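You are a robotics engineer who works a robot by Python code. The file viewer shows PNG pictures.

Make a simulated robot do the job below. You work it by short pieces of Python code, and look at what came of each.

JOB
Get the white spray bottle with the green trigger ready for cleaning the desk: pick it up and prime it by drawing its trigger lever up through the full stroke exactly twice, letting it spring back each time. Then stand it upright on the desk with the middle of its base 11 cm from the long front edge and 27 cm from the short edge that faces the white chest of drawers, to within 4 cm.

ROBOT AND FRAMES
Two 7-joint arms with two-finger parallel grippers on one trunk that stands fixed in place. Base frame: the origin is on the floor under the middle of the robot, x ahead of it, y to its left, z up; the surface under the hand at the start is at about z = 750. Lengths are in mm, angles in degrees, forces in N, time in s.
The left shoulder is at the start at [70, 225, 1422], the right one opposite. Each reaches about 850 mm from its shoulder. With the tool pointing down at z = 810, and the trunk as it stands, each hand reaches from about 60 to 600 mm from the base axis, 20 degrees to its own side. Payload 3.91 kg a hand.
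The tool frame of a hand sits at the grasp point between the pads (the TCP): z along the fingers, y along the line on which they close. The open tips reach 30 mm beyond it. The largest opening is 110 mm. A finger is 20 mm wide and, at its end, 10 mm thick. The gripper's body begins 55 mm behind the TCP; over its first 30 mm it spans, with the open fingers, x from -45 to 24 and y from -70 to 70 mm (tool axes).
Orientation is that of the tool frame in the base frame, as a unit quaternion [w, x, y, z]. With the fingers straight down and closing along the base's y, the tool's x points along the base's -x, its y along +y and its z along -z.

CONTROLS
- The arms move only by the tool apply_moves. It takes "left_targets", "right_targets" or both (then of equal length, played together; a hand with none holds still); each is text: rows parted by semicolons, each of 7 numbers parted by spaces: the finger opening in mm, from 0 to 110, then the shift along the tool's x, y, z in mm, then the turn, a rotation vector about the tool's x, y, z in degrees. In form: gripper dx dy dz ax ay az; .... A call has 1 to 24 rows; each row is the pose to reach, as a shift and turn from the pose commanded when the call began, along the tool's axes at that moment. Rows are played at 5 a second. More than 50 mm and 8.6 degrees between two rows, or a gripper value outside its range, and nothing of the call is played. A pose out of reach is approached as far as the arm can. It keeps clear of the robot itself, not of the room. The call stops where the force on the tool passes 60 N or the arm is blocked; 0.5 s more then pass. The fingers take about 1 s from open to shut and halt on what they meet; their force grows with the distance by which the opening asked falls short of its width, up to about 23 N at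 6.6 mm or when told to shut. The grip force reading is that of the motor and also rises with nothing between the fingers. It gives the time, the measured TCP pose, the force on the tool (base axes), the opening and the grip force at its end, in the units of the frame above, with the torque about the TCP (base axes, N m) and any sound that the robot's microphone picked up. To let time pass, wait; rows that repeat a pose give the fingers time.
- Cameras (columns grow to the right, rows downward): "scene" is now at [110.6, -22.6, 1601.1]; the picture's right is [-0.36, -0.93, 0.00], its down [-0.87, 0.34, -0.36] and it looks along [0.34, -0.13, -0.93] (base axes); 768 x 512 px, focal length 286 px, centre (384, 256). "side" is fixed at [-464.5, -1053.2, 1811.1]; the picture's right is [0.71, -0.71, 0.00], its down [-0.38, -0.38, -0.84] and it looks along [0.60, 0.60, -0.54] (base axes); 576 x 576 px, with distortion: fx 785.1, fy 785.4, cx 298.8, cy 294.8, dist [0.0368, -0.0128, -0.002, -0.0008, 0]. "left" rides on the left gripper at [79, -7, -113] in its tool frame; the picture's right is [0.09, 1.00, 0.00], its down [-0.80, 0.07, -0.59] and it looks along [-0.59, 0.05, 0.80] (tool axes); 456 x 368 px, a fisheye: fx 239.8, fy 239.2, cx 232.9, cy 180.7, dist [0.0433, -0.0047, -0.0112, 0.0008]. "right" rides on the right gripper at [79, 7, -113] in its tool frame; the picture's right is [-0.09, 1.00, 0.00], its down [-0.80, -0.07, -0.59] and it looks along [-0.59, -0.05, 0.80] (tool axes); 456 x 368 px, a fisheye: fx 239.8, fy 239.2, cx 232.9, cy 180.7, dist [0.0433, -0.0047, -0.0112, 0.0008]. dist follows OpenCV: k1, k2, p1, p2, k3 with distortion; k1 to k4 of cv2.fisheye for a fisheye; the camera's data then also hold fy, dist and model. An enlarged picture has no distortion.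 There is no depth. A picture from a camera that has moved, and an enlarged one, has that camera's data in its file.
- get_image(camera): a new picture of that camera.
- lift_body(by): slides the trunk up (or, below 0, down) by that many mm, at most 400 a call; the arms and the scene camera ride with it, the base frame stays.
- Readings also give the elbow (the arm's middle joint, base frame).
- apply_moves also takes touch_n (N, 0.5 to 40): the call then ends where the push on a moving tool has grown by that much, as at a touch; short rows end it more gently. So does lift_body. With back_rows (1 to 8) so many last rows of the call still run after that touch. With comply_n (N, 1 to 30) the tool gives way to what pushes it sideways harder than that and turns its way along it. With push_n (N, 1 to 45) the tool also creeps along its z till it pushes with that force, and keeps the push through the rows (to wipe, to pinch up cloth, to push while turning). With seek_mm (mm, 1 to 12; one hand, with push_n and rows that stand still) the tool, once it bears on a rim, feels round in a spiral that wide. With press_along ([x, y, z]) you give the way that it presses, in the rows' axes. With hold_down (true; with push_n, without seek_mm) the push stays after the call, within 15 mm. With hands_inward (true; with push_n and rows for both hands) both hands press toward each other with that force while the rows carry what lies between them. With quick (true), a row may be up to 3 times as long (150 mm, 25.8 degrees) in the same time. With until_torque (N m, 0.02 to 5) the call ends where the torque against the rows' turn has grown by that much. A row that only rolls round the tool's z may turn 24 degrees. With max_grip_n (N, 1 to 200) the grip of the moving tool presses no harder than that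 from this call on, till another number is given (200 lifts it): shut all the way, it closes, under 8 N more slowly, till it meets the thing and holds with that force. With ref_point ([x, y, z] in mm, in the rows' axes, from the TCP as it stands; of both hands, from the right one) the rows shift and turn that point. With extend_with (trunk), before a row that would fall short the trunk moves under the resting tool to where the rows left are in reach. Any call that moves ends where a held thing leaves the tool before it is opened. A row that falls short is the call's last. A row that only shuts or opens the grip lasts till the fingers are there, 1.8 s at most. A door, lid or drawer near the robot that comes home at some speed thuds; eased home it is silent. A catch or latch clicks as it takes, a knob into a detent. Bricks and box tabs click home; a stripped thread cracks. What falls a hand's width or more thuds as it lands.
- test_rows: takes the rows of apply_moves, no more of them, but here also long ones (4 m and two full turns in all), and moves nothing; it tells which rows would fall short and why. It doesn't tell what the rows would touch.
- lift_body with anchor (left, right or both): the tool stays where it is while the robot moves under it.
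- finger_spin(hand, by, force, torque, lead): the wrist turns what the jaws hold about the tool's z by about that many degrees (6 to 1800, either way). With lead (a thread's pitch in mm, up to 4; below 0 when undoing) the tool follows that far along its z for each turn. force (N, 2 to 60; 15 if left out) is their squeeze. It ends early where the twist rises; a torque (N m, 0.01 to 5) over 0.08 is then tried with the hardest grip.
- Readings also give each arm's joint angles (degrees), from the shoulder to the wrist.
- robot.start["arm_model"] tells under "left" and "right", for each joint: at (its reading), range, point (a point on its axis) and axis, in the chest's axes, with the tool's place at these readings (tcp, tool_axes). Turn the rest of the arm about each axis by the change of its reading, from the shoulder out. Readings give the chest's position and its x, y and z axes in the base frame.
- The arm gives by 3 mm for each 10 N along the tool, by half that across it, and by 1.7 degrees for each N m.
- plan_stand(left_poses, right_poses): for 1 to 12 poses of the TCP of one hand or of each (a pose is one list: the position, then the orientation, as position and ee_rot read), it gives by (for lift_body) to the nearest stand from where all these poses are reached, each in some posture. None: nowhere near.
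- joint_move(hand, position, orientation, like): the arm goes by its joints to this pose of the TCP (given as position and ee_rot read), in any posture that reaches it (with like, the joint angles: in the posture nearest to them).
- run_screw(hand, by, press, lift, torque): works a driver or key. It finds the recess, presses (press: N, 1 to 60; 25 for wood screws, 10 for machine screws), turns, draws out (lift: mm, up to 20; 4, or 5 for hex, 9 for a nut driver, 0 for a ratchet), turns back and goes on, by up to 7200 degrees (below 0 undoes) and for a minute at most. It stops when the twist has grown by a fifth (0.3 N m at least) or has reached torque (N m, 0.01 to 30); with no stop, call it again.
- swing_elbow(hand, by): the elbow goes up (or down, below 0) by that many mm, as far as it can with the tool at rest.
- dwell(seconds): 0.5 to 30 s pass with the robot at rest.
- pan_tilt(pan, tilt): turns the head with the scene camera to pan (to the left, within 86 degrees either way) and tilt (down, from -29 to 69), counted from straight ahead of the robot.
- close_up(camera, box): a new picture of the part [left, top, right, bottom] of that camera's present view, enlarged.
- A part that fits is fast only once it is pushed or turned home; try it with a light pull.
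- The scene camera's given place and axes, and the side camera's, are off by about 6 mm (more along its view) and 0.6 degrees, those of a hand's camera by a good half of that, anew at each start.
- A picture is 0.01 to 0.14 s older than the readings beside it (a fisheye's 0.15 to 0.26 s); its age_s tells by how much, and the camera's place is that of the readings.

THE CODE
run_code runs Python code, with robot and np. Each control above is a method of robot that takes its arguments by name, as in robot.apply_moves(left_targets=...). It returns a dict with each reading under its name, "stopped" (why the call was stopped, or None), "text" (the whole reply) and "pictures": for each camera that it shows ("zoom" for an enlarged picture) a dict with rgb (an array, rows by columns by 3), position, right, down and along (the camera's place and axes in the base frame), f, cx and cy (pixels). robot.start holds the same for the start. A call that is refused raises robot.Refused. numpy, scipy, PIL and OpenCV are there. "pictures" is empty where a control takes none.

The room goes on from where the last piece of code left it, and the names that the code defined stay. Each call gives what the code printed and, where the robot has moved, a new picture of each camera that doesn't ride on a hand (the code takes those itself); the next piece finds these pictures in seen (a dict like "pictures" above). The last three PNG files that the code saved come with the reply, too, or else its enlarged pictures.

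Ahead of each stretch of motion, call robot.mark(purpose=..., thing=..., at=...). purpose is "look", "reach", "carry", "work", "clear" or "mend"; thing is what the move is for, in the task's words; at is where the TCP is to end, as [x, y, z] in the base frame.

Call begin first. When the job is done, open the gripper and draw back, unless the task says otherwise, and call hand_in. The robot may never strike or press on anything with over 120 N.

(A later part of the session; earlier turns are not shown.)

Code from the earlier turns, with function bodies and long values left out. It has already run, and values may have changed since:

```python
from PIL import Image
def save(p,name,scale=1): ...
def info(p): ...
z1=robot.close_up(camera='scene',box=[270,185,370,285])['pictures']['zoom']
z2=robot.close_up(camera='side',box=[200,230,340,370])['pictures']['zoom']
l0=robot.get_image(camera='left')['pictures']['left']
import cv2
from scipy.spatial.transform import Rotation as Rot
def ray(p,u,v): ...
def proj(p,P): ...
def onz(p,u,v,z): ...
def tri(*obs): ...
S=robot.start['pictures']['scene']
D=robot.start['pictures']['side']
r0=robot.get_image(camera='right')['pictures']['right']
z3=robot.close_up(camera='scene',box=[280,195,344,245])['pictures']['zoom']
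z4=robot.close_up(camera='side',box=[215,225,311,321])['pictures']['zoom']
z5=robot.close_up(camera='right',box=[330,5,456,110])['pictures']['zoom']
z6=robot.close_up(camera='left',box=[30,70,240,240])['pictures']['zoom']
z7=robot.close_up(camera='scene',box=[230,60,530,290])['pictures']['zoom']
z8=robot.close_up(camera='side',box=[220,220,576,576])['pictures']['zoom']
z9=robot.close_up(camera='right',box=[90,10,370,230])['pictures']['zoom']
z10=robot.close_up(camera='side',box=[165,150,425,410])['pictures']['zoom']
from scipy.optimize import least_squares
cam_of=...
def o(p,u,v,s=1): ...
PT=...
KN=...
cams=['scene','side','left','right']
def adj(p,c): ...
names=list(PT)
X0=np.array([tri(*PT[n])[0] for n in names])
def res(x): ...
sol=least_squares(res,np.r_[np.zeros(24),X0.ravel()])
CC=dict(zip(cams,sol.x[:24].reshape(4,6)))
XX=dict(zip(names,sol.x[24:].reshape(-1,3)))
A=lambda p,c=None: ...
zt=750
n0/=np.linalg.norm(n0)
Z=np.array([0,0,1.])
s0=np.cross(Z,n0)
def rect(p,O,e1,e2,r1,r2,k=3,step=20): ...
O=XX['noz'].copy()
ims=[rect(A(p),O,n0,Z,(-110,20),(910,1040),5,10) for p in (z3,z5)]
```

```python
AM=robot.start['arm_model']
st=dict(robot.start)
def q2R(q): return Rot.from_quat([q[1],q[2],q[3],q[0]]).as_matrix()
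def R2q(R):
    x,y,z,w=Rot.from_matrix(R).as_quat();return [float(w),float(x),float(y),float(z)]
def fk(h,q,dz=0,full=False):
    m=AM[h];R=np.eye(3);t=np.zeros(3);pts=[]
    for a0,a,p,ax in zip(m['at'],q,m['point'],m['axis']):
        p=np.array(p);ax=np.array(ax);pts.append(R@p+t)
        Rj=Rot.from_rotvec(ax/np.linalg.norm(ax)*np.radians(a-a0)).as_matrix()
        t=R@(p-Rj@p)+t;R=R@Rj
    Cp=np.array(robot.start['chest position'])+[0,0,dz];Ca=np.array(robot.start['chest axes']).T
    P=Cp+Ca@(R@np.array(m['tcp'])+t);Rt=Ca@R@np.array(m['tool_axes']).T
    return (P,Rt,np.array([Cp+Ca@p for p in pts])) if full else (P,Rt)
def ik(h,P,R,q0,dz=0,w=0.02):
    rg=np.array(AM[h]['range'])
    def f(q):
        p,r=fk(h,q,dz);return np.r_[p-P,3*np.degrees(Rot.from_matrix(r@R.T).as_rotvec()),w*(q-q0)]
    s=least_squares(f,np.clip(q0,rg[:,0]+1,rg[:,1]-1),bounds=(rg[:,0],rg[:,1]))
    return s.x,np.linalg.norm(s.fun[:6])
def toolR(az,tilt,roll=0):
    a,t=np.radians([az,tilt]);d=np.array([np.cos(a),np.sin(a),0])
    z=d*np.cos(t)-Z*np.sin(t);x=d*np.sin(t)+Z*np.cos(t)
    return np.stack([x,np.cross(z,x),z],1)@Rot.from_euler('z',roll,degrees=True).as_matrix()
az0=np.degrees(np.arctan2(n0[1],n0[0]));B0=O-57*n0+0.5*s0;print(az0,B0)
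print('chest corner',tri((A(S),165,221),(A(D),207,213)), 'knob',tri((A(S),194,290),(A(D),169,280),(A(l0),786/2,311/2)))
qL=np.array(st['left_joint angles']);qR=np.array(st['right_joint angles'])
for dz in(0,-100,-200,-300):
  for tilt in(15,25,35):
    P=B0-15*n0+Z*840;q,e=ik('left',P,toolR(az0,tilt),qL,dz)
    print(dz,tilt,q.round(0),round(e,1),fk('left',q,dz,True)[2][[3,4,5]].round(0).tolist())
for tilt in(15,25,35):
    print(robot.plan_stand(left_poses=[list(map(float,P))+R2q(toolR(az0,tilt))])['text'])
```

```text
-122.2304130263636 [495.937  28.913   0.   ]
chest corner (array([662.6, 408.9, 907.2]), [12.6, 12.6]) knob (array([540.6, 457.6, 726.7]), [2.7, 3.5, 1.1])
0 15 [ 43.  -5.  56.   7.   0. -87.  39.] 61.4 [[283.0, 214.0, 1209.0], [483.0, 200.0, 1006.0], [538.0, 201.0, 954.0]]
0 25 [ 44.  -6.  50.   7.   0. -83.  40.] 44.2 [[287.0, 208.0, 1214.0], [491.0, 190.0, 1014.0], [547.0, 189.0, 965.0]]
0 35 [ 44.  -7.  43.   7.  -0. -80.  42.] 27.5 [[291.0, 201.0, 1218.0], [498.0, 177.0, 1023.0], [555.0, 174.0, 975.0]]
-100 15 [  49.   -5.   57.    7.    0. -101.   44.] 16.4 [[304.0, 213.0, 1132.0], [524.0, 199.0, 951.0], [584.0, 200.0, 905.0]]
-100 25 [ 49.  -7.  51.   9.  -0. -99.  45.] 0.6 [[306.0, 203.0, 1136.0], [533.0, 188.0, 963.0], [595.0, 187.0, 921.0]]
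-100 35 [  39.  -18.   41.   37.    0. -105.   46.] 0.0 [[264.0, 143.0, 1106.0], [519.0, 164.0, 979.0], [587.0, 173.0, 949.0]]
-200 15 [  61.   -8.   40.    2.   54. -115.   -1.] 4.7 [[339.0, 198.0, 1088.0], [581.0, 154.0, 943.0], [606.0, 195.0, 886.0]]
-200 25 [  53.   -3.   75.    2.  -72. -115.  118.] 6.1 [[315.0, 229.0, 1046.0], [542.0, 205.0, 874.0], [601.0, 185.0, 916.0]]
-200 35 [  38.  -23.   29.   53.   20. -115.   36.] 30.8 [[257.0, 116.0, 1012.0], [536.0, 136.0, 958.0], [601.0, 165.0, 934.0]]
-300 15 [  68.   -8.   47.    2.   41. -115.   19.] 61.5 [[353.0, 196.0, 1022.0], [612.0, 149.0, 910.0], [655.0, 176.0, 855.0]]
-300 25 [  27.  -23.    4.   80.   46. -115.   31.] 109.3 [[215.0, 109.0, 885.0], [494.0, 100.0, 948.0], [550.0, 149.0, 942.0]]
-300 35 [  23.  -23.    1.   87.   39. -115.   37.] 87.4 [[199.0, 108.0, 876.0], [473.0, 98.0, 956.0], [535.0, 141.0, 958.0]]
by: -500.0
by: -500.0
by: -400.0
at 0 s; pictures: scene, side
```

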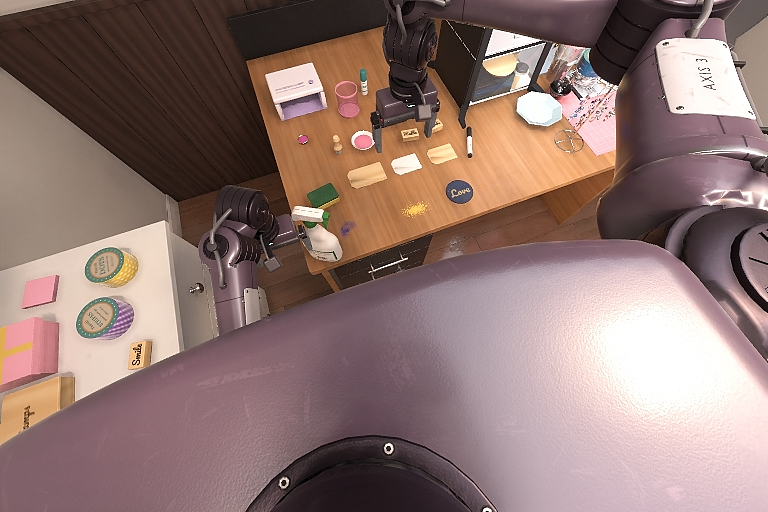

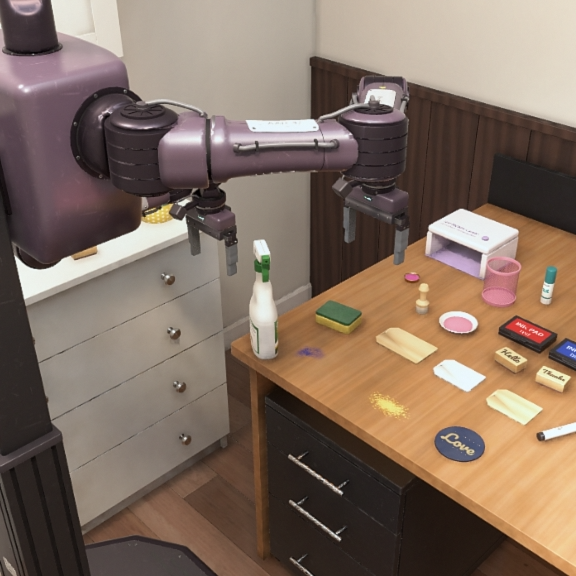

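```python
rng=np.random.default_rng(0)
def margin(h,q):
    rg=np.array(AM[h]['range']);return np.minimum(q-rg[:,0],rg[:,1]-q).min()
def best(h,P,R,dz,N=8):
    rg=np.array(AM[h]['range']);mid=rg.mean(1);half=(rg[:,1]-rg[:,0])/2;out=[]
    def f(q):
        p,r=fk(h,q,dz);m=half-np.abs(q-mid)
        return np.r_[p-P,3*np.degrees(Rot.from_matrix(r@R.T).as_rotvec()),2*np.exp(-m/12)]
    for i in range(N):
        s=least_squares(f,mid+half*rng.uniform(-.7,.7,7),bounds=(rg[:,0],rg[:,1]),max_nfev=60)
        e=np.linalg.norm(s.fun[:6])
        if e<1.5: out.append((margin(h,s.x),s.x))
    out.sort(key=lambda a:-a[0]);return out
import time;t0=time.time()
for dz in(-100,-150,-200,-300,-400,-500):
  for tilt in(20,30):
    o_=best('left',B0-15*n0+Z*840,toolR(az0,tilt),dz,6)
    print('L',dz,tilt,[(round(m),q.round(0).tolist(),fk('left',q,dz,True)[2][3].round(0).tolist()) for m,q in o_[:1]])
for dz in(-100,-200,-300,-400):
  for tilt in(20,):
    o_=best('right',B0+15*n0+Z*840,toolR(az0+180,tilt),dz,6)
    print('R',dz,tilt,[(round(m),q.round(0).tolist(),fk('right',q,dz,True)[2][3].round(0).tolist()) for m,q in o_[:2]])
print(time.time()-t0)
```

```text
L -100 20 []
L -100 30 [(16, [64.0, 6.0, -131.0, 27.0, -11.0, 79.0, -144.0], [334.0, 243.0, 1178.0])]
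L -150 20 [(22, [66.0, 12.0, -125.0, 33.0, -5.0, 85.0, -137.0], [338.0, 269.0, 1141.0])]
L -150 30 [(19, [74.0, 14.0, -128.0, 45.0, -19.0, 72.0, -147.0], [350.0, 284.0, 1177.0])]
L -200 20 [(24, [75.0, 19.0, -123.0, 49.0, -13.0, 80.0, -141.0], [347.0, 305.0, 1135.0])]
L -200 30 [(22, [81.0, 20.0, -125.0, 57.0, -23.0, 69.0, -146.0], [353.0, 311.0, 1164.0])]
L -300 20 [(28, [87.0, 28.0, -119.0, 66.0, -22.0, 76.0, -139.0], [343.0, 349.0, 1097.0])]
L -300 30 [(26, [92.0, 27.0, -121.0, 71.0, -30.0, 68.0, -143.0], [345.0, 348.0, 1123.0])]
L -400 20 [(33, [96.0, 34.0, -114.0, 75.0, -29.0, 76.0, -135.0], [330.0, 375.0, 1043.0])]
L -400 30 []
L -500 20 [(36, [105.0, 36.0, -108.0, 78.0, -33.0, 79.0, -127.0], [317.0, 387.0, 979.0])]
L -500 30 [(34, [112.0, 33.0, -113.0, 79.0, -40.0, 76.0, -132.0], [315.0, 374.0, 1012.0])]
R -100 20 [(45, [41.0, 33.0, -99.0, 79.0, 18.0, 8.0, -127.0], [241.0, -374.0, 1124.0]), (45, [41.0, 33.0, -99.0, 79.0, 18.0, 8.0, -127.0], [241.0, -374.0, 1124.0])]
R -200 20 [(45, [49.0, 44.0, -96.0, 99.0, 10.0, -2.0, -125.0], [242.0, -418.0, 1068.0]), (45, [49.0, 44.0, -96.0, 99.0, 10.0, -2.0, -125.0], [242.0, -418.0, 1068.0])]
R -300 20 [(31, [33.0, 47.0, -61.0, 113.0, -15.0, -11.0, -129.0], [196.0, -432.0, 943.0]), (31, [65.0, 50.0, -101.0, 113.0, 5.0, -10.0, -114.0], [257.0, -443.0, 1032.0])]
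R -400 20 [(22, [42.0, 49.0, -55.0, 122.0, -27.0, -16.0, -113.0], [219.0, -441.0, 874.0]), (21, [61.0, 54.0, -77.0, 123.0, -16.0, -14.0, -106.0], [240.0, -458.0, 933.0])]
4.212714433670044
at 0 s; pictures: none, as the robot has not moved
```

```python
def dirv(az): return np.array([np.cos(np.radians(az)),np.sin(np.radians(az)),0])
azR=az0+180
for dz in(0,-80,-150):
    print('dz',dz)
    L=[('pre','right',B0+100*n0+Z*865,toolR(azR,22,180)),('grasp','right',B0+15*n0+Z*833,toolR(azR,22,180)),
       ('prime','right',np.array([525,-30,900.]),toolR(80,22,180)),('prime90','right',np.array([530,-30,900.]),toolR(90,22,180)),
       ('place60','right',np.array([552,-188,833.]),toolR(60,22,180)),('back60','right',np.array([507,-266,870.]),toolR(60,22,180)),
       ('trig-10','left',np.array([510,-25,1025.]),toolR(-10,10,180)),('trig0','left',np.array([512,-30,1025.]),toolR(0,10,180)),
       ('pretrig-10','left',np.array([450,-15,1035.]),toolR(-10,10,180)),('stand','left',np.array([410,90,1040.]),toolR(-10,10,180))]
    for nm,h,P,R in L:
        o_=best(h,P,R,dz,5)
        print(' ',nm,[(round(m),q.round(0).tolist(),fk(h,q,dz,True)[2][3].round(0).tolist()) for m,q in o_[:1]])
```

```text
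dz 0
  pre [(60, [23.0, 37.0, -82.0, 71.0, 10.0, 20.0, 39.0], [173.0, -388.0, 1191.0])]
  grasp [(41, [27.0, 18.0, -81.0, 49.0, 8.0, 24.0, 39.0], [205.0, -297.0, 1163.0])]
  prime [(46, [45.0, 24.0, -91.0, 48.0, -10.0, 43.0, 38.0], [270.0, -329.0, 1222.0])]
  prime90 [(31, [50.0, 16.0, -103.0, 33.0, -8.0, 58.0, 42.0], [294.0, -288.0, 1231.0])]
  place60 [(12, [36.0, 18.0, -81.0, 14.0, 0.0, 58.0, 42.0], [245.0, -297.0, 1187.0])]
  back60 [(44, [30.0, 43.0, -77.0, 46.0, -1.0, 52.0, 41.0], [193.0, -414.0, 1222.0])]
  trig-10 [(33, [5.0, 10.0, -60.0, 86.0, 47.0, -10.0, 14.0], [106.0, 260.0, 1125.0])]
  trig0 [(24, [6.0, 1.0, -61.0, 79.0, 59.0, -10.0, 11.0], [110.0, 213.0, 1124.0])]
  pretrig-10 [(34, [-8.0, 11.0, -56.0, 98.0, 47.0, -5.0, 4.0], [40.0, 267.0, 1126.0])]
  stand [(33, [-13.0, 34.0, -58.0, 111.0, 51.0, -6.0, 15.0], [24.0, 377.0, 1167.0])]
dz -80
  pre [(54, [-2.0, 33.0, -34.0, 90.0, -26.0, 7.0, 15.0], [78.0, -380.0, 1084.0])]
  grasp [(54, [34.0, 31.0, -88.0, 74.0, 10.0, 10.0, 46.0], [220.0, -362.0, 1119.0])]
  prime [(58, [50.0, 36.0, -89.0, 70.0, -14.0, 34.0, 42.0], [265.0, -386.0, 1178.0])]
  prime90 [(49, [57.0, 30.0, -98.0, 60.0, -16.0, 46.0, 41.0], [295.0, -360.0, 1194.0])]
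  place60 [(55, [36.0, 42.0, -79.0, 57.0, -3.0, 39.0, 44.0], [214.0, -411.0, 1154.0])]
  back60 [(64, [22.0, 55.0, -56.0, 69.0, -20.0, 41.0, 32.0], [152.0, -461.0, 1174.0])]
  trig-10 [(34, [5.0, 11.0, -59.0, 101.0, 48.0, -20.0, 4.0], [105.0, 266.0, 1046.0])]
  trig0 [(23, [3.0, 0.0, -57.0, 94.0, 58.0, -15.0, -4.0], [96.0, 209.0, 1042.0])]
  pretrig-10 [(32, [-9.0, 11.0, -56.0, 112.0, 48.0, -14.0, -6.0], [36.0, 268.0, 1046.0])]
  stand [(18, [-7.0, 40.0, -63.0, 126.0, 57.0, -17.0, 8.0], [48.0, 402.0, 1100.0])]
dz -150
  pre [(40, [3.0, 46.0, -42.0, 104.0, -18.0, 2.0, 30.0], [97.0, -430.0, 1053.0])]
  grasp [(55, [20.0, 34.0, -60.0, 89.0, -11.0, 1.0, 32.0], [167.0, -380.0, 1033.0])]
  prime [(61, [52.0, 43.0, -82.0, 83.0, -21.0, 28.0, 45.0], [256.0, -415.0, 1131.0])]
  prime90 [(57, [59.0, 38.0, -89.0, 73.0, -27.0, 40.0, 40.0], [285.0, -394.0, 1145.0])]
  place60 [(70, [36.0, 52.0, -72.0, 74.0, -10.0, 32.0, 45.0], [194.0, -450.0, 1115.0])]
  back60 [(60, [29.0, 67.0, -66.0, 84.0, -10.0, 37.0, 46.0], [143.0, -494.0, 1159.0])]
  trig-10 [(33, [6.0, 10.0, -58.0, 111.0, 51.0, -28.0, -6.0], [114.0, 258.0, 976.0])]
  trig0 [(21, [4.0, -2.0, -57.0, 104.0, 61.0, -21.0, -15.0], [102.0, 196.0, 974.0])]
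  pretrig-10 [(23, [-7.0, 9.0, -58.0, 121.0, 53.0, -22.0, -17.0], [47.0, 254.0, 973.0])]
  stand [(7, [-4.0, 40.0, -64.0, 137.0, 61.0, -25.0, -2.0], [61.0, 403.0, 1030.0])]
at 0 s; pictures: none, as the robot has not moved
```

```python
CMD={h:(np.array(st[h+'_position']),q2R(st[h+'_ee_rot']),110.) for h in('left','right')}
def rows(h,W):
    P0,R0,_=CMD[h];out=[]
    for P,R,g in W:
        d=R0.T@(P-P0);a=np.degrees(Rot.from_matrix(R0.T@R).as_rotvec())
        out.append(' '.join(f'{v:.2f}' for v in [g,*d,*a]))
    return '; '.join(out)
ease=lambda t:t*t*(3-2*t)
def seg(a,b,N,e=ease):
    rv=Rot.from_matrix(a[1].T@b[1]).as_rotvec()
    return [(a[0]+(b[0]-a[0])*e(i/N),a[1]@Rot.from_rotvec(rv*e(i/N)).as_matrix(),a[2]+(b[2]-a[2])*e(i/N)) for i in range(1,N+1)]
def args(L,R):
    k={}
    if L:k['left_targets']=rows('left',L)
    if R:k['right_targets']=rows('right',R)
    return k
def show(r):
    print('t',r['time_s'],'stopped',r['stopped'],'chest',r.get('chest position'),{k:v for k,v in r.items() if 'sound' in k or 'hear' in k})
    for h in('left','right'):
        print(h,r[h+'_position'],'err',(np.array(r[h+'_position'])-CMD[h][0]).round(1),np.degrees(Rot.from_matrix(q2R(r[h+'_ee_rot'])@CMD[h][1].T).as_rotvec()).round(1),'F',r[h+'_contact_force'],'T',r[h+'_ft_torque'],'w',r[h+'_width'],'gf',r[h+'_finger_force'],r[h+'_joint angles'])
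def go(L=None,R=None,**kw):
    global st
    r=robot.apply_moves(**args(L,R),**kw);st=r
    for h,W in(('left',L),('right',R)):
        if W: CMD[h]=W[-1] if not r['stopped'] else (np.array(r[h+'_position']),q2R(r[h+'_ee_rot']),W[-1][2])
    show(r);return r
RG=toolR(azR,22,180);PG=B0+15*n0+Z*832
Rpre=(PG-85*RG[:,2],RG,110.)
Lst=(np.array([405,85,1025.]),toolR(-20,12,180),90.)
WL=seg(CMD['left'],Lst,18);WR=seg(CMD['right'],Rpre,18)
print(robot.test_rows(**args(WL+[Lst]*3,WR+seg(Rpre,(PG,RG,110.),3)))['text'])
```

```text
every row is in reach
at 0 s; pictures: scene, side
```

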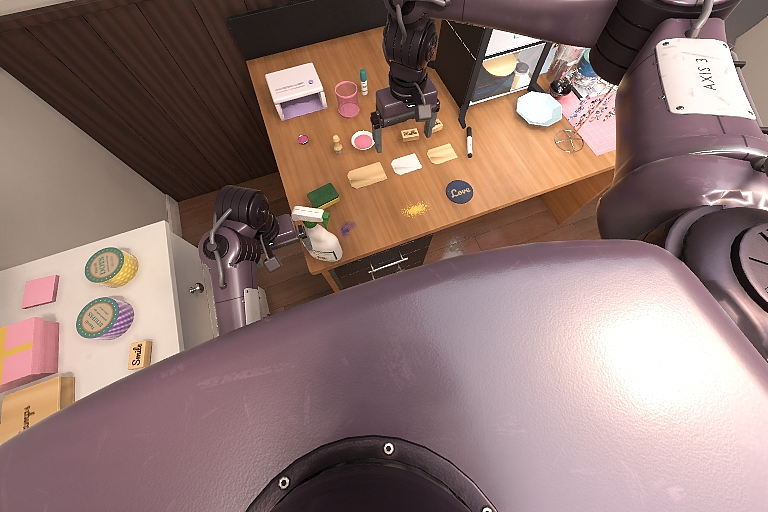

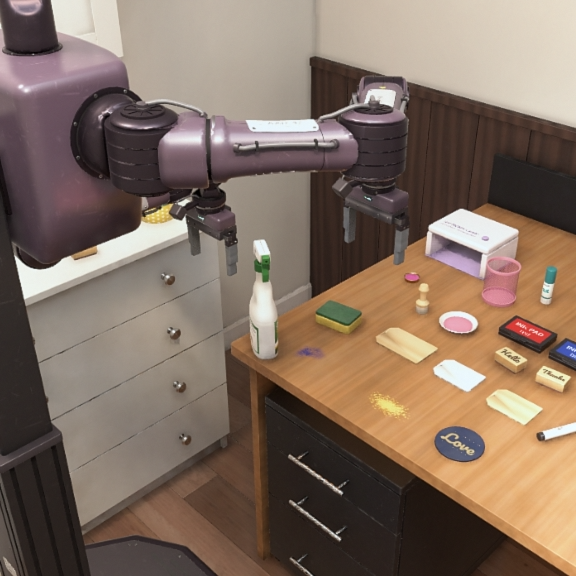

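```python
robot.mark(purpose='reach',thing='white spray bottle',at=[float(v) for v in PG])
r=go(WL,WR)
r1=robot.get_image(camera='right')['pictures']['right'];l1=robot.get_image(camera='left')['pictures']['left']
def draw(p,pts,name,scale=2,lines=()):
    im=cv2.resize(np.ascontiguousarray(p['rgb']).astype(np.uint8),None,fx=scale,fy=scale,interpolation=cv2.INTER_CUBIC)
    if len(pts):
        for u,v in proj(p,pts)*scale: cv2.circle(im,(int(u),int(v)),3,(255,0,0),-1)
    for Ln in lines:
        cv2.polylines(im,[(proj(p,Ln)*scale).astype(np.int32)],False,(0,120,255),1)
    Image.fromarray(im).save(name)
pts=[XX['noz'],XX['labT'],XX['labB']]+[B0+55*n0+Z*z for z in(760,800,840)]+[B0+s*s0+Z*z for z in(760,800,840) for s in(-29,29)]
draw(A(r1,'right'),pts,'a.png');draw(A(l1,'left'),pts,'b.png')
```

```text
t 4.7 stopped None chest [3.1, -0.6, 1421.0] {}
left [403.6, 86.3, 1025.0] err [-1.4  1.3  0. ] [-0.2 -0.  -0.2] F [0.1, 0.0, -0.4] T [0.04, -0.01, -0.01] w 91.1 gf 0.1 [-6.1, 43.3, -64.9, 111.6, 45.6, -6.3, 23.4]
right [445.6, -49.7, 864.9] err [-0.3  0.7  1.1] [-0.1 -0.1 -0.3] F [0.1, 0.3, 0.2] T [0.02, -0.05, 0.01] w 110.1 gf 0.0 [42.4, 32.2, -118.6, 68.2, 36.1, 11.9, 63.0]
at 5 s; pictures: scene, side, a.png, b.png
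```

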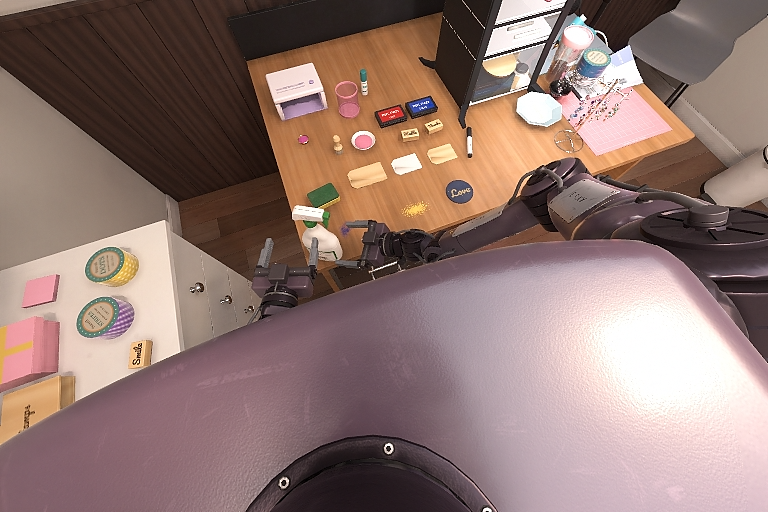

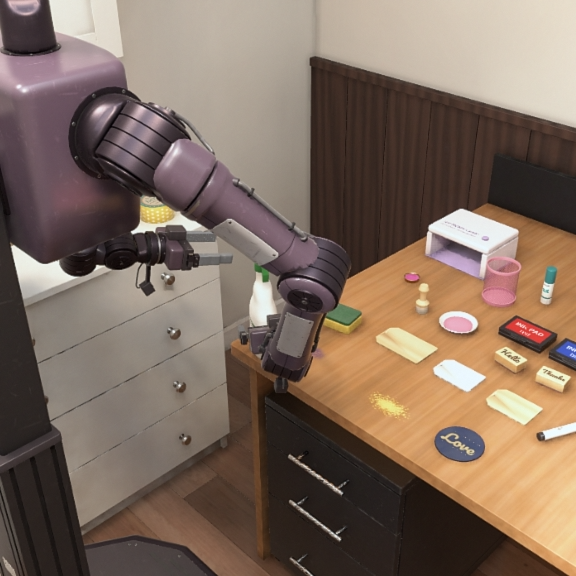

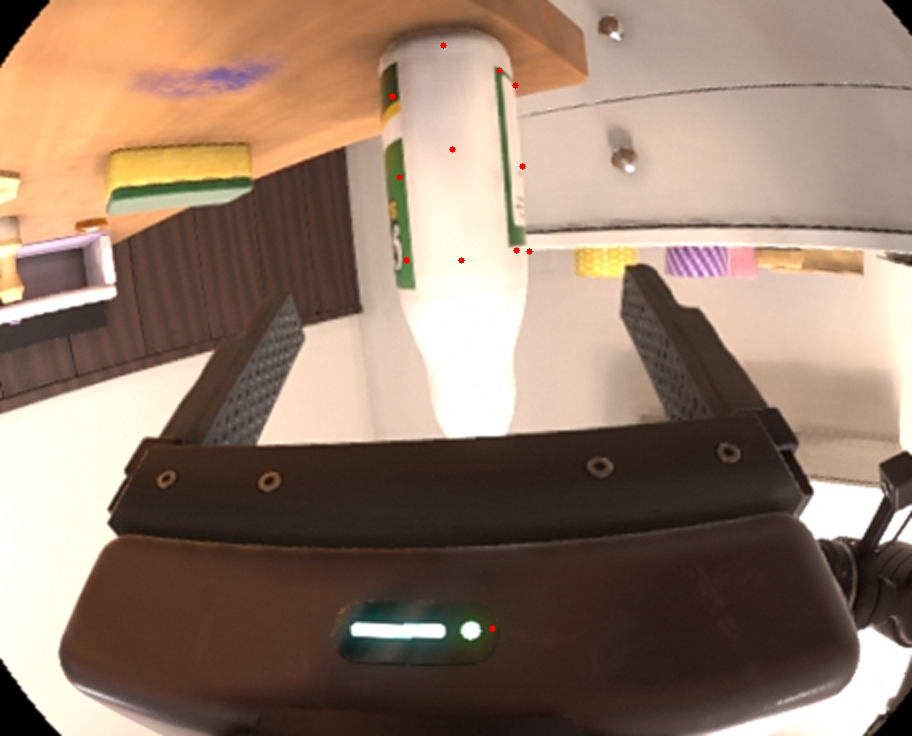

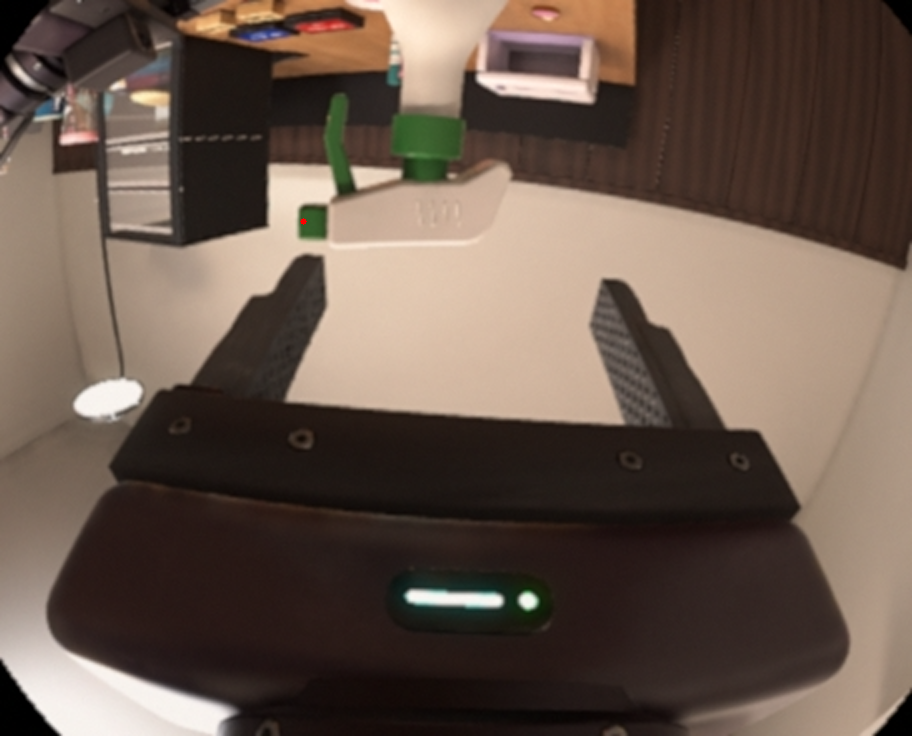

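```python
l2=robot.close_up(camera='left',box=[135,0,275,135])['pictures']['zoom']
Image.fromarray(rect(A(l2,'left'),B0,n0,Z,(-70,80),(890,1035),6,10)).save('a.png')
r2=robot.close_up(camera='right',box=[140,0,320,220])['pictures']['zoom']
Image.fromarray(rect(A(r1,'right'),B0+10*n0,s0,Z,(-60,60),(730,930),4,10)).save('b.png')
```

```text
at 5 s; pictures: a.png, b.png
```

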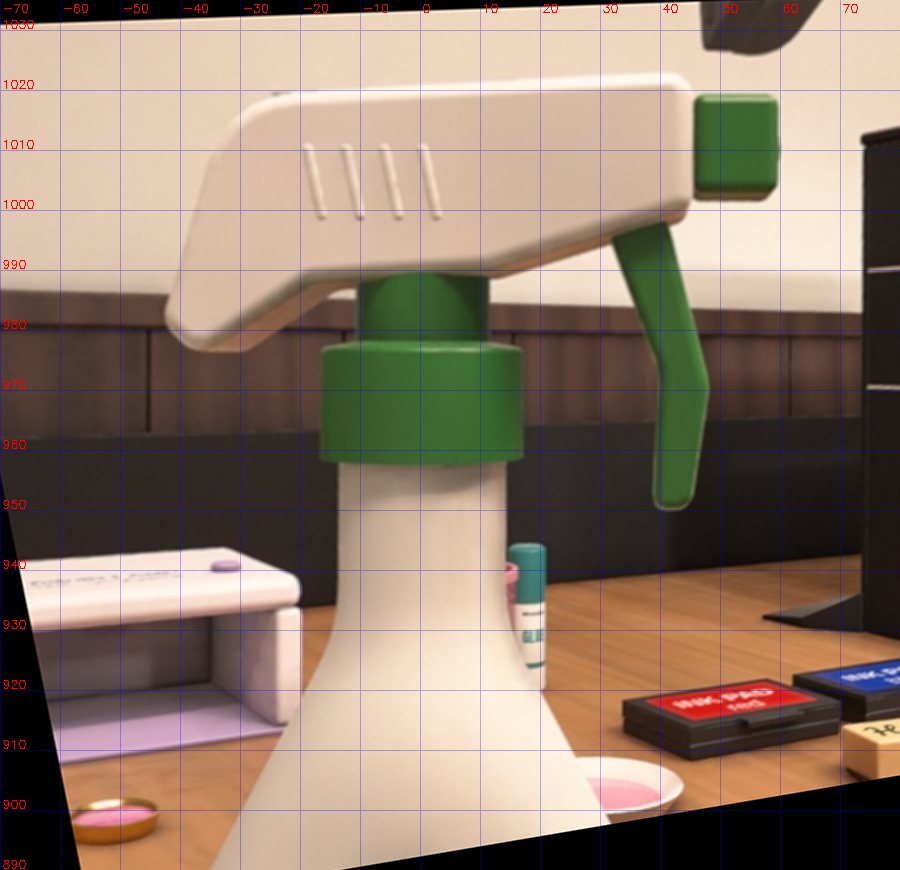

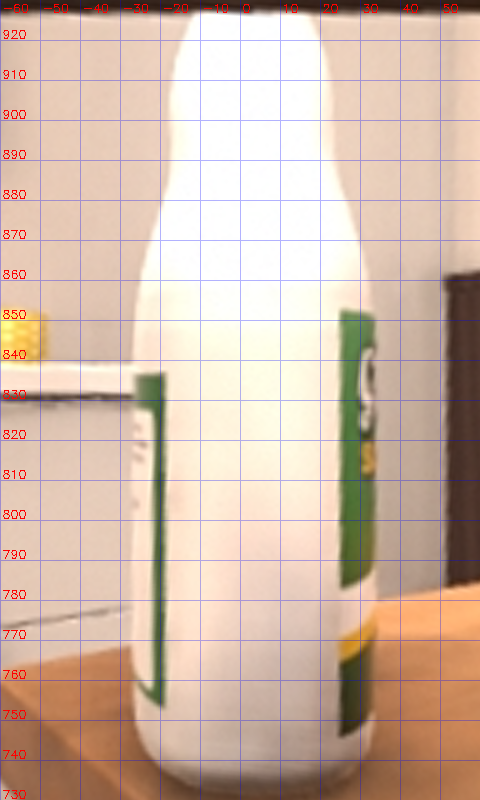

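```python
B0=B0+2*s0;PG=B0+14*n0+Z*833
W=seg(CMD['right'],(PG,RG,80.),7)+[(PG,RG,0.)]*2
r=go(None,W)
print(r['text'])
r3=robot.get_image(camera='right')['pictures']['right'];save(r3,'a.png',2)
l3=robot.close_up(camera='left',box=[135,0,275,135])['pictures']['zoom']
Image.fromarray(rect(A(l3,'left'),B0,n0,Z,(-70,80),(890,1035),6,10)).save('b.png')
save(robot.close_up(camera='scene',box=[270,185,390,285])['pictures']['zoom'],'c.png')
```

```text
t 7.5 stopped None chest [4.2, 1.1, 1422.0] {}
left [403.5, 86.7, 1024.9] err [-1.5  1.7 -0.1] [-0.3  0.  -0.1] F [-0.3, 0.1, 0.3] T [0.04, 0.01, 0.01] w 91.1 gf 0.1 [-6.1, 43.3, -64.9, 111.6, 45.6, -6.3, 23.4]
right [490.2, 18.8, 833.7] err [0.  2.8 0.7] [-0.1  0.2 -0. ] F [-0.4, 2.1, -0.6] T [-0.05, 0.13, -0.02] w 56.0 gf 22.4 [37.7, 15.3, -111.8, 45.5, 30.8, 16.9, 66.3]
time_s: 7.5
left_position: [403.5, 86.7, 1024.9]
left_ee_rot: [0.62, 0.134, 0.765, -0.112]
left_contact_force: [-0.3, 0.1, 0.3]
left_mean force: [0.15, -0.14, 0.36]
left_ft_torque: [0.04, 0.01, 0.01]
left_width: 91.1
left_finger_force: 0.1
left_joint angles: [-6.1, 43.3, -64.9, 111.6, 45.6, -6.3, 23.4]
left_elbow: [54.8, 418.9, 1190.6]
right_position: [490.2, 18.8, 833.7]
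right_ee_rot: [0.488, -0.4, 0.727, 0.27]
right_contact_force: [-0.4, 2.1, -0.6]
right_mean force: [-0.42, 0.44, 0.53]
right_ft_torque: [-0.05, 0.13, -0.02]
right_width: 56.0
right_finger_force: 22.4
right_joint angles: [37.7, 15.3, -111.8, 45.5, 30.8, 16.9, 66.3]
right_elbow: [243.6, -285.1, 1183.5]
right joints allow a turn about the tool's z of: [220.0, -260.0]
trunk travel left (down, up): [-917.0, 23.0]
chest position: [4.2, 1.1, 1422.0]
chest axes: [[1.0, 0.0001, -0.0026], [-0.0001, 1.0, -0.0005], [0.0026, 0.0005, 1.0]]
head pan, tilt: [-21.2, 68.5]
at 8 s; pictures: scene, side, a.png, b.png, c.png
```

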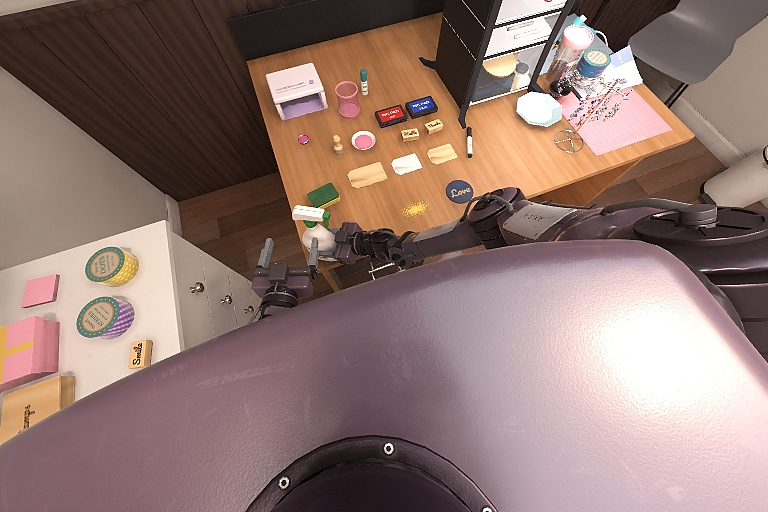

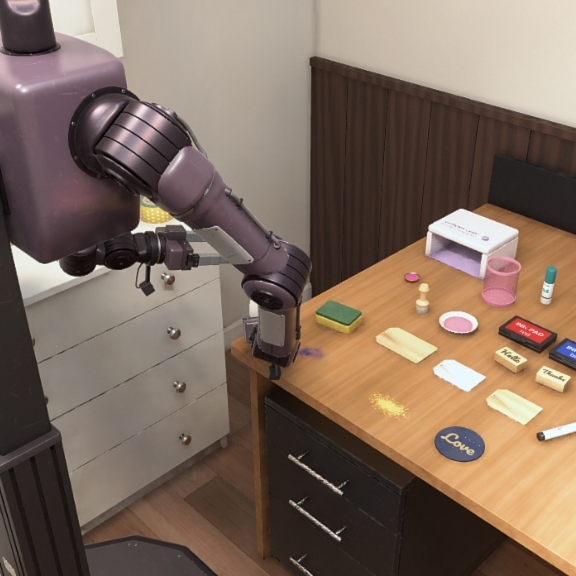

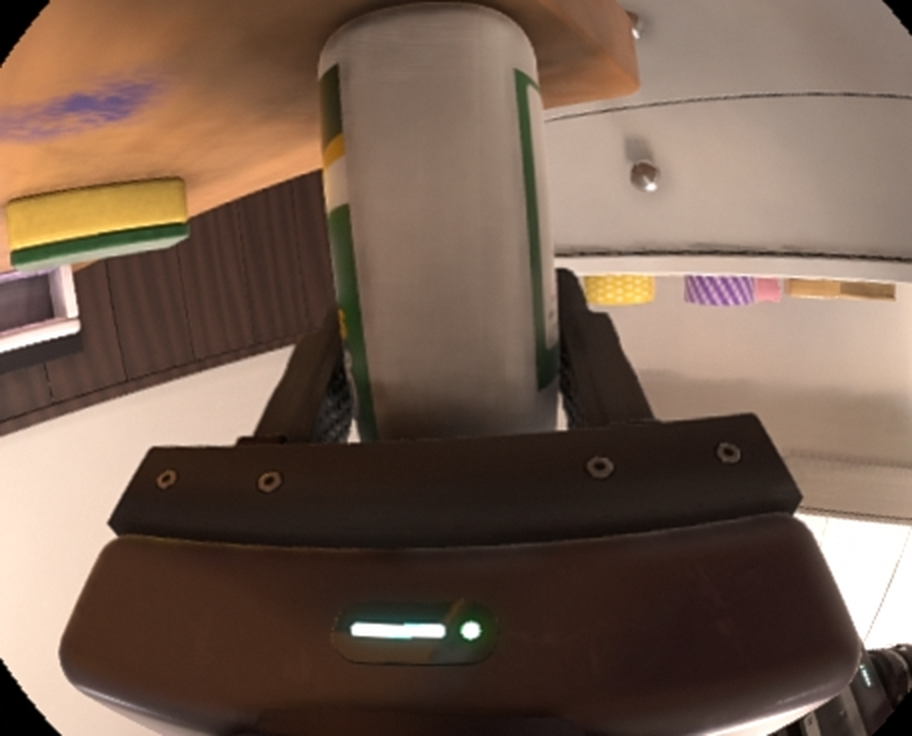

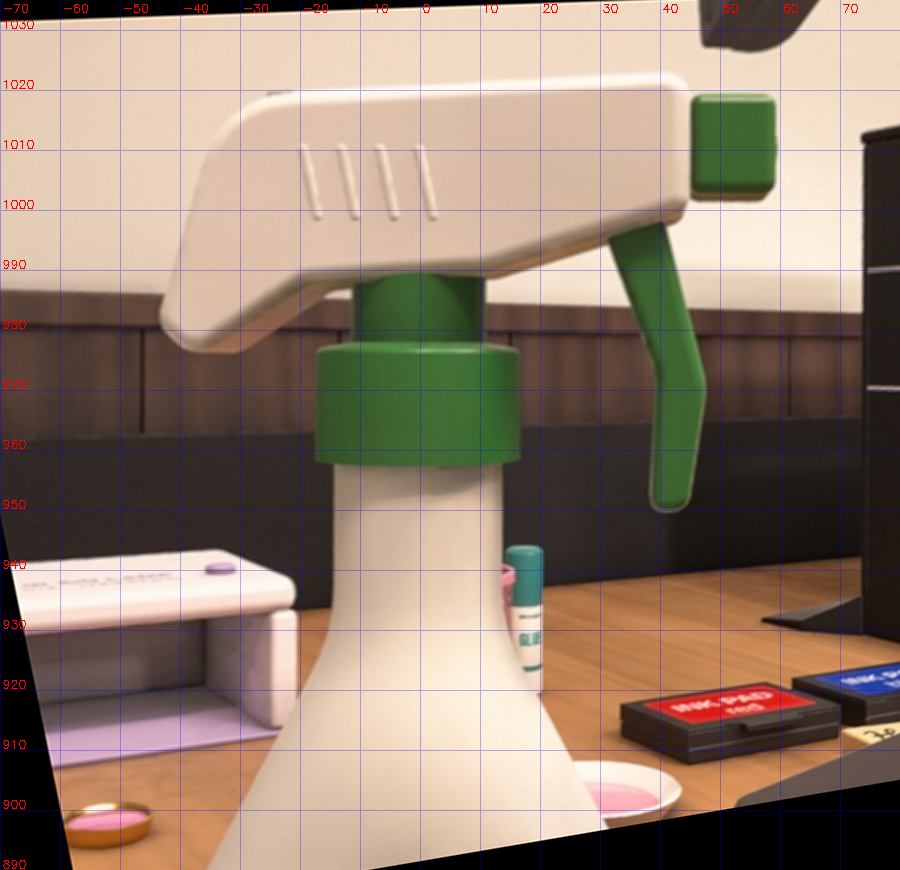

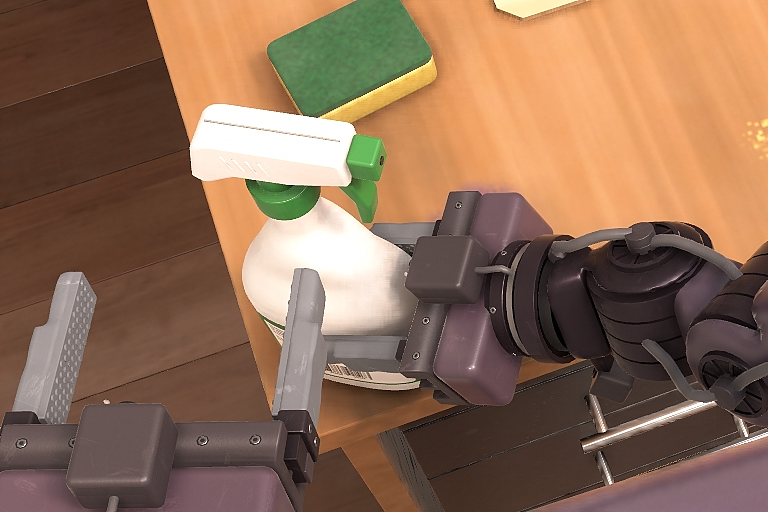

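```python
def pose(h): return np.array(st[h+'_position']),q2R(st[h+'_ee_rot'])
# bottle frame: axes (n,s,up); origin on its axis at the height where z read 0 on the desk
Pg,Rg=pose('right');Bax=np.stack([n0,s0,Z],1)
inhand=(Rg.T@(B0-Pg),Rg.T@Bax)
def bottle(P,R): return P+R@inhand[0],R@inhand[1]
RP=toolR(78,22,180);PP=np.array([535,-15,903.])-13*dirv(78)
Bo,Bx=bottle(PP,RP);print(Bo+Bx@[0,0,953],Bx)
def leftpose(Bo,Bx,n,z,back=0,g=80.):
    Rb=Rot.from_euler('y',6,degrees=True).as_matrix()@toolR(90,8,180)
    Rl=Bx@Rb
    return (Bo+Bx@np.array([n,0,z])-(8+back)*Rl[:,2],Rl,g)
Lpre=leftpose(Bo,Bx,16,953,62,80.)
print(Lpre, Bx.T@Lpre[1][:,1])
a=CMD['right'];N=13;WR=seg(a,(PP,RP,0.),N)
WR=[(np.r_[(a[0]+(PP-a[0])*ease(max(0,(i-2)/(N-2))))[:2],a[0][2]+(PP[2]-a[0][2])*ease(min(1,i/9))],seg(a,(PP,RP,0.),1,lambda t:ease(max(0,(i-2)/(N-2))))[0][1],0.) for i in range(1,N+1)]
WR+= [WR[-1]]*3
WL=[CMD['left']]*6+seg(CMD['left'],Lpre,10)
for l,w in zip(WL,WR):
    bo,bx=bottle(w[0],w[1]);print([(bx.T@(l[0]+l[1]@np.array([0,y*(l[2]/2+10),30])-bo)).round(0) for y in(-1,1)])
print(robot.test_rows(**args(WL+[leftpose(Bo,Bx,16,953)],WR+[WR[-1]]))['text'])
```

```text
[ 535.795  -16.985 1022.34 ] [[-0.207  0.978 -0.003]
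 [-0.978 -0.207 -0.003]
 [-0.003  0.002  1.   ]]
(array([ 464.427,  -19.302, 1031.822]), array([[-0.112,  0.206,  0.972],
       [ 0.133,  0.973, -0.191],
       [-0.985,  0.108, -0.136]]), 80.0) [-0.995  0.     0.105]
[array([  46.,  -70., 1017.]), array([ -62.,  -93., 1017.])]
[array([  46.,  -70., 1011.]), array([ -62.,  -93., 1011.])]
[array([  45.,  -71., 1002.]), array([ -63.,  -94., 1001.])]
[array([ 42., -76., 991.]), array([-66., -96., 990.])]
[array([ 38., -82., 979.]), array([-71., -99., 979.])]
[array([ 32., -90., 968.]), array([ -77., -102.,  968.])]
[array([ 27., -95., 959.]), array([ -83., -103.,  959.])]
[array([ 24., -96., 952.]), array([-85., -99., 953.])]
[array([ 23., -93., 950.]), array([-84., -92., 953.])]
[array([ 26., -87., 951.]), array([-80., -84., 955.])]
[array([ 32., -78., 951.]), array([-73., -74., 957.])]
[array([ 40., -69., 952.]), array([-64., -65., 959.])]
[array([ 49., -58., 952.]), array([-53., -55., 961.])]
[array([ 58., -49., 953.]), array([-43., -47., 962.])]
[array([ 64., -42., 953.]), array([-36., -42., 963.])]
[array([ 66., -40., 953.]), array([-33., -40., 964.])]
every row is in reach
at 8 s; pictures: scene, side
```

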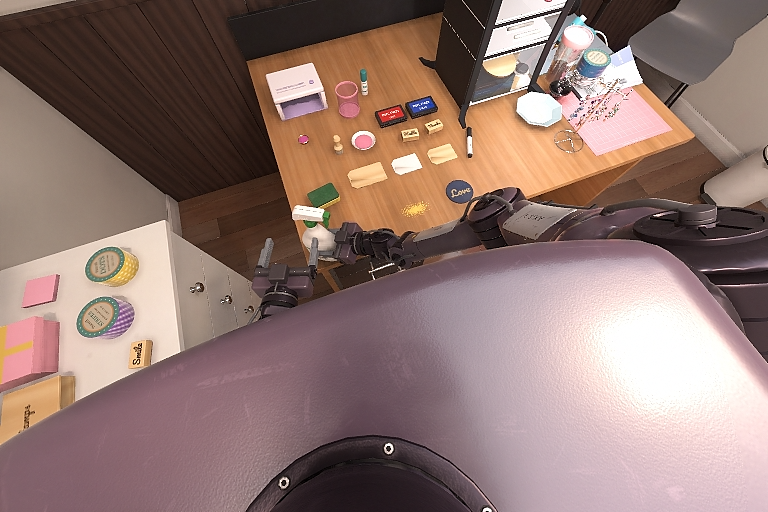

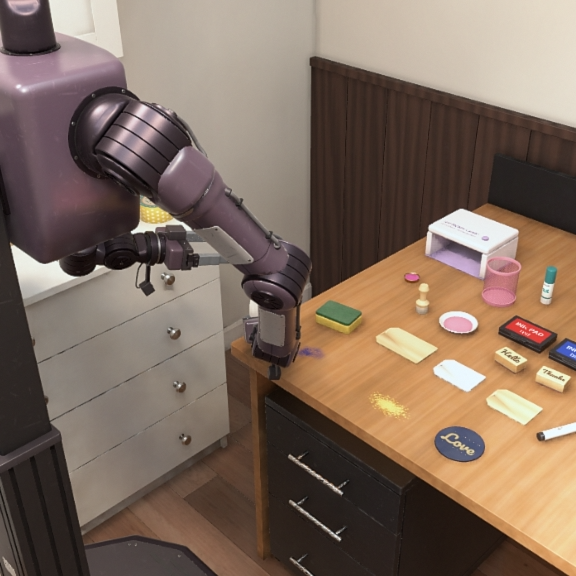

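```python
robot.mark(purpose='carry',thing='white spray bottle',at=[float(v) for v in PP])
r=go(WL,WR)
def look(name='b.png',box=[150,60,330,220]):
    l=robot.close_up(camera='left',box=box)['pictures']['zoom']
    bo,bx=bottle(*pose('right'))
    Image.fromarray(rect(A(l,'left'),bo,bx[:,0],bx[:,2],(-70,80),(890,1035),6,10)).save(name);return l
l4=look()
save(robot.get_image(camera='left')['pictures']['left'],'a.png',2)
s4=robot.close_up(camera='scene',box=[270,150,400,270])['pictures']['zoom'];save(s4,'c.png')
r4=robot.get_image(camera='right')['pictures']['right']
```

```text
t 11.8 stopped None chest [5.7, -1.5, 1422.3] {}
left [463.5, -17.8, 1033.2] err [-0.9  1.5  1.4] [-0.1 -0.   0. ] F [-0.2, 0.4, -0.6] T [-0.01, 0.0, 0.0] w 82.0 gf 0.1 [1.9, 15.7, -67.0, 93.6, 54.1, -8.1, 6.8]
right [530.3, -25.9, 903.3] err [-2.   1.8  0.3] [-0.1  0.1  0. ] F [-0.1, 0.6, -8.0] T [-0.11, 0.0, 0.0] w 56.0 gf 23.0 [53.3, 22.4, -118.4, 49.1, 22.7, 38.3, 68.1]
at 12 s; pictures: scene, side, b.png, a.png, c.png
```

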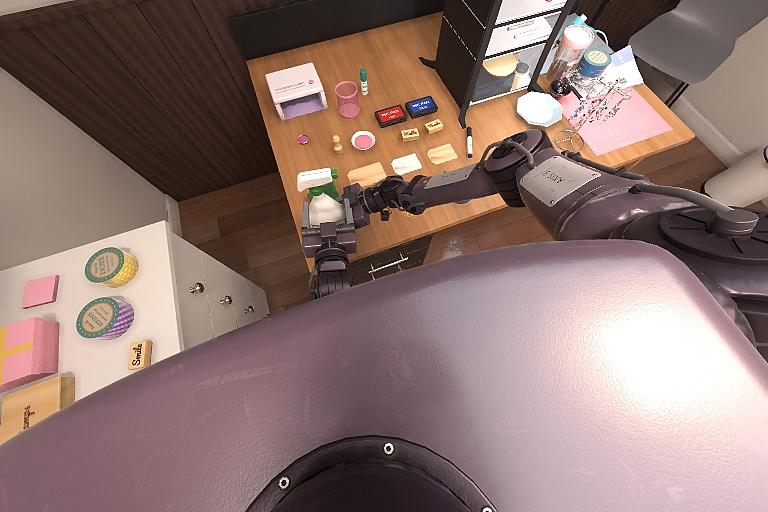

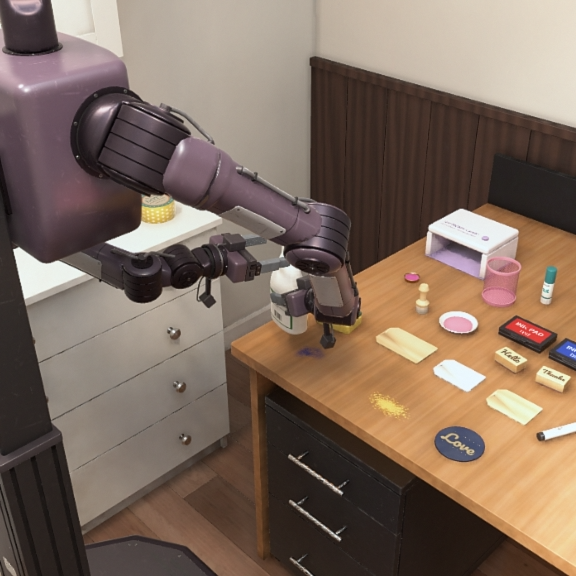

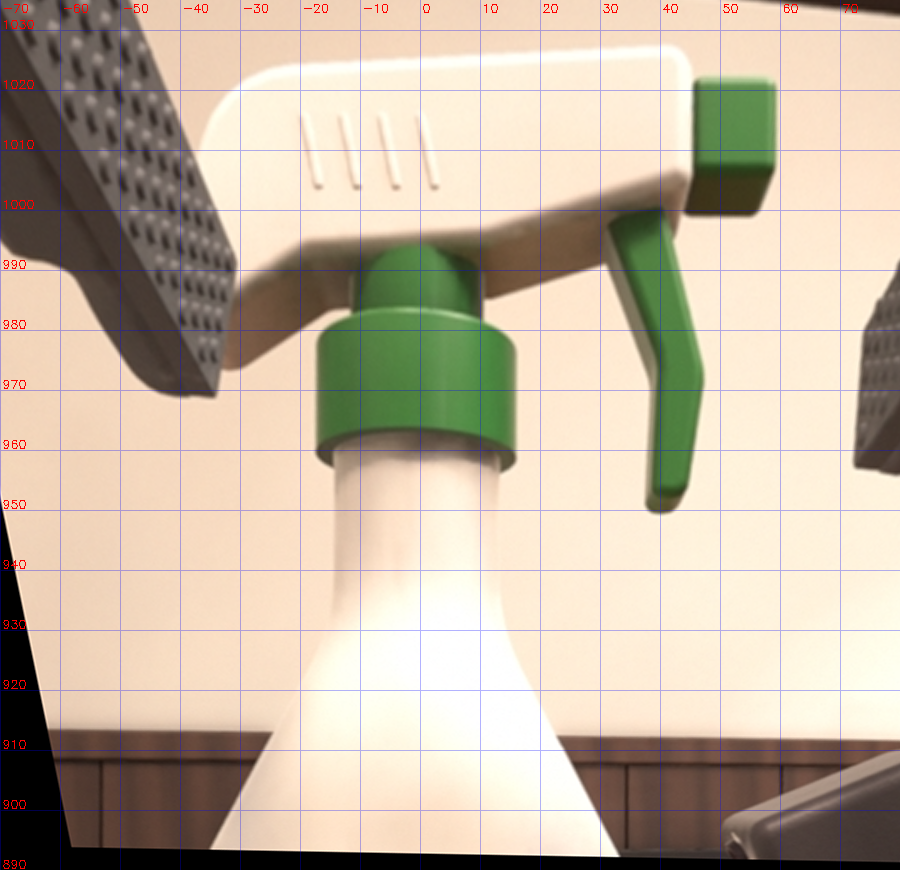

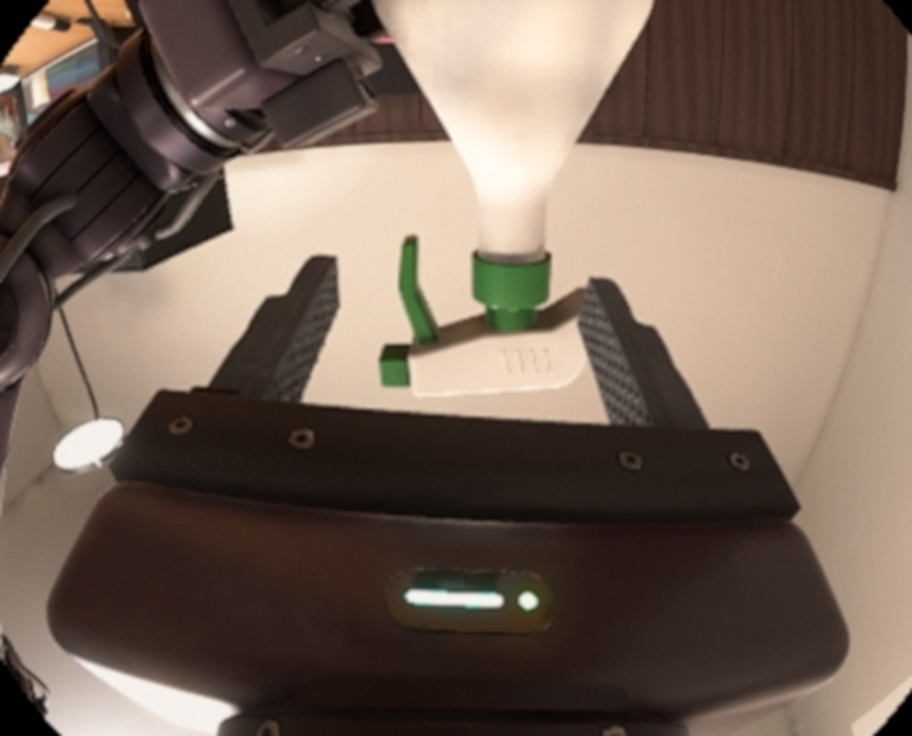

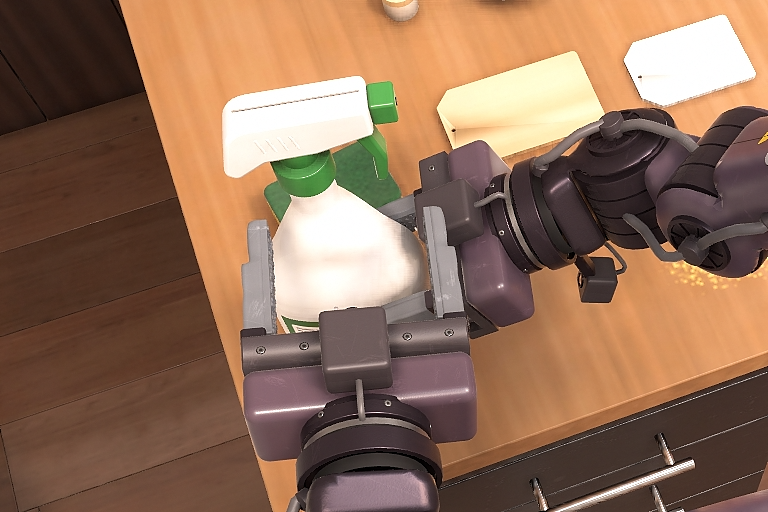

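```python
Bo,Bx=bottle(*pose('right'));Bo=Bo+Bx@[-0.7,0,0.3]
offL=pose('left')[0]-CMD['left'][0]
def LP(n,z,g,back=0):
    P,R,g=leftpose(Bo,Bx,n,z,back,g);return (P-offL,R,g)
Lin=LP(16,953,74.)
robot.mark(purpose='reach',thing='green trigger lever',at=[float(v) for v in Lin[0]])
r=go(seg(CMD['left'],Lin,7),None)
def rel():
    bo,bx=bottle(*pose('right'));P,R=pose('left');w=st['left_width']
    print('pads',[(bx.T@(P+R@np.array([0,y*w/2,8])-bo)).round(1) for y in(-1,0,1)])
rel()
l5=look(box=[140,70,330,235])
save(robot.get_image(camera='left')['pictures']['left'],'a.png',2)
s5=robot.close_up(camera='scene',box=[280,155,370,225])['pictures']['zoom'];save(s5,'c.png')
```

```text
t 13.4 stopped None chest [6.2, -1.8, 1422.3] {}
left [524.0, -29.1, 1021.9] err [-0.1  0.7 -0.7] [-0.1 -0.2  0.2] F [-0.6, 0.0, -0.7] T [0.03, 0.01, 0.02] w 75.9 gf 0.2 [8.0, 10.5, -62.8, 83.5, 47.9, -8.8, 10.9]
right [530.4, -26.0, 903.3] err [-1.9  1.7  0.3] [-0.1  0.1  0. ] F [-0.7, 0.5, -8.4] T [-0.09, 0.03, -0.02] w 56.0 gf 22.7 [53.4, 22.5, -118.4, 49.2, 22.7, 38.2, 68.1]
pads [array([ 53.5,   1. , 947.3]), array([ 15.8,   0.9, 951.2]), array([-22. ,   0.7, 955.2])]
at 13 s; pictures: scene, side, b.png, a.png, c.png
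```

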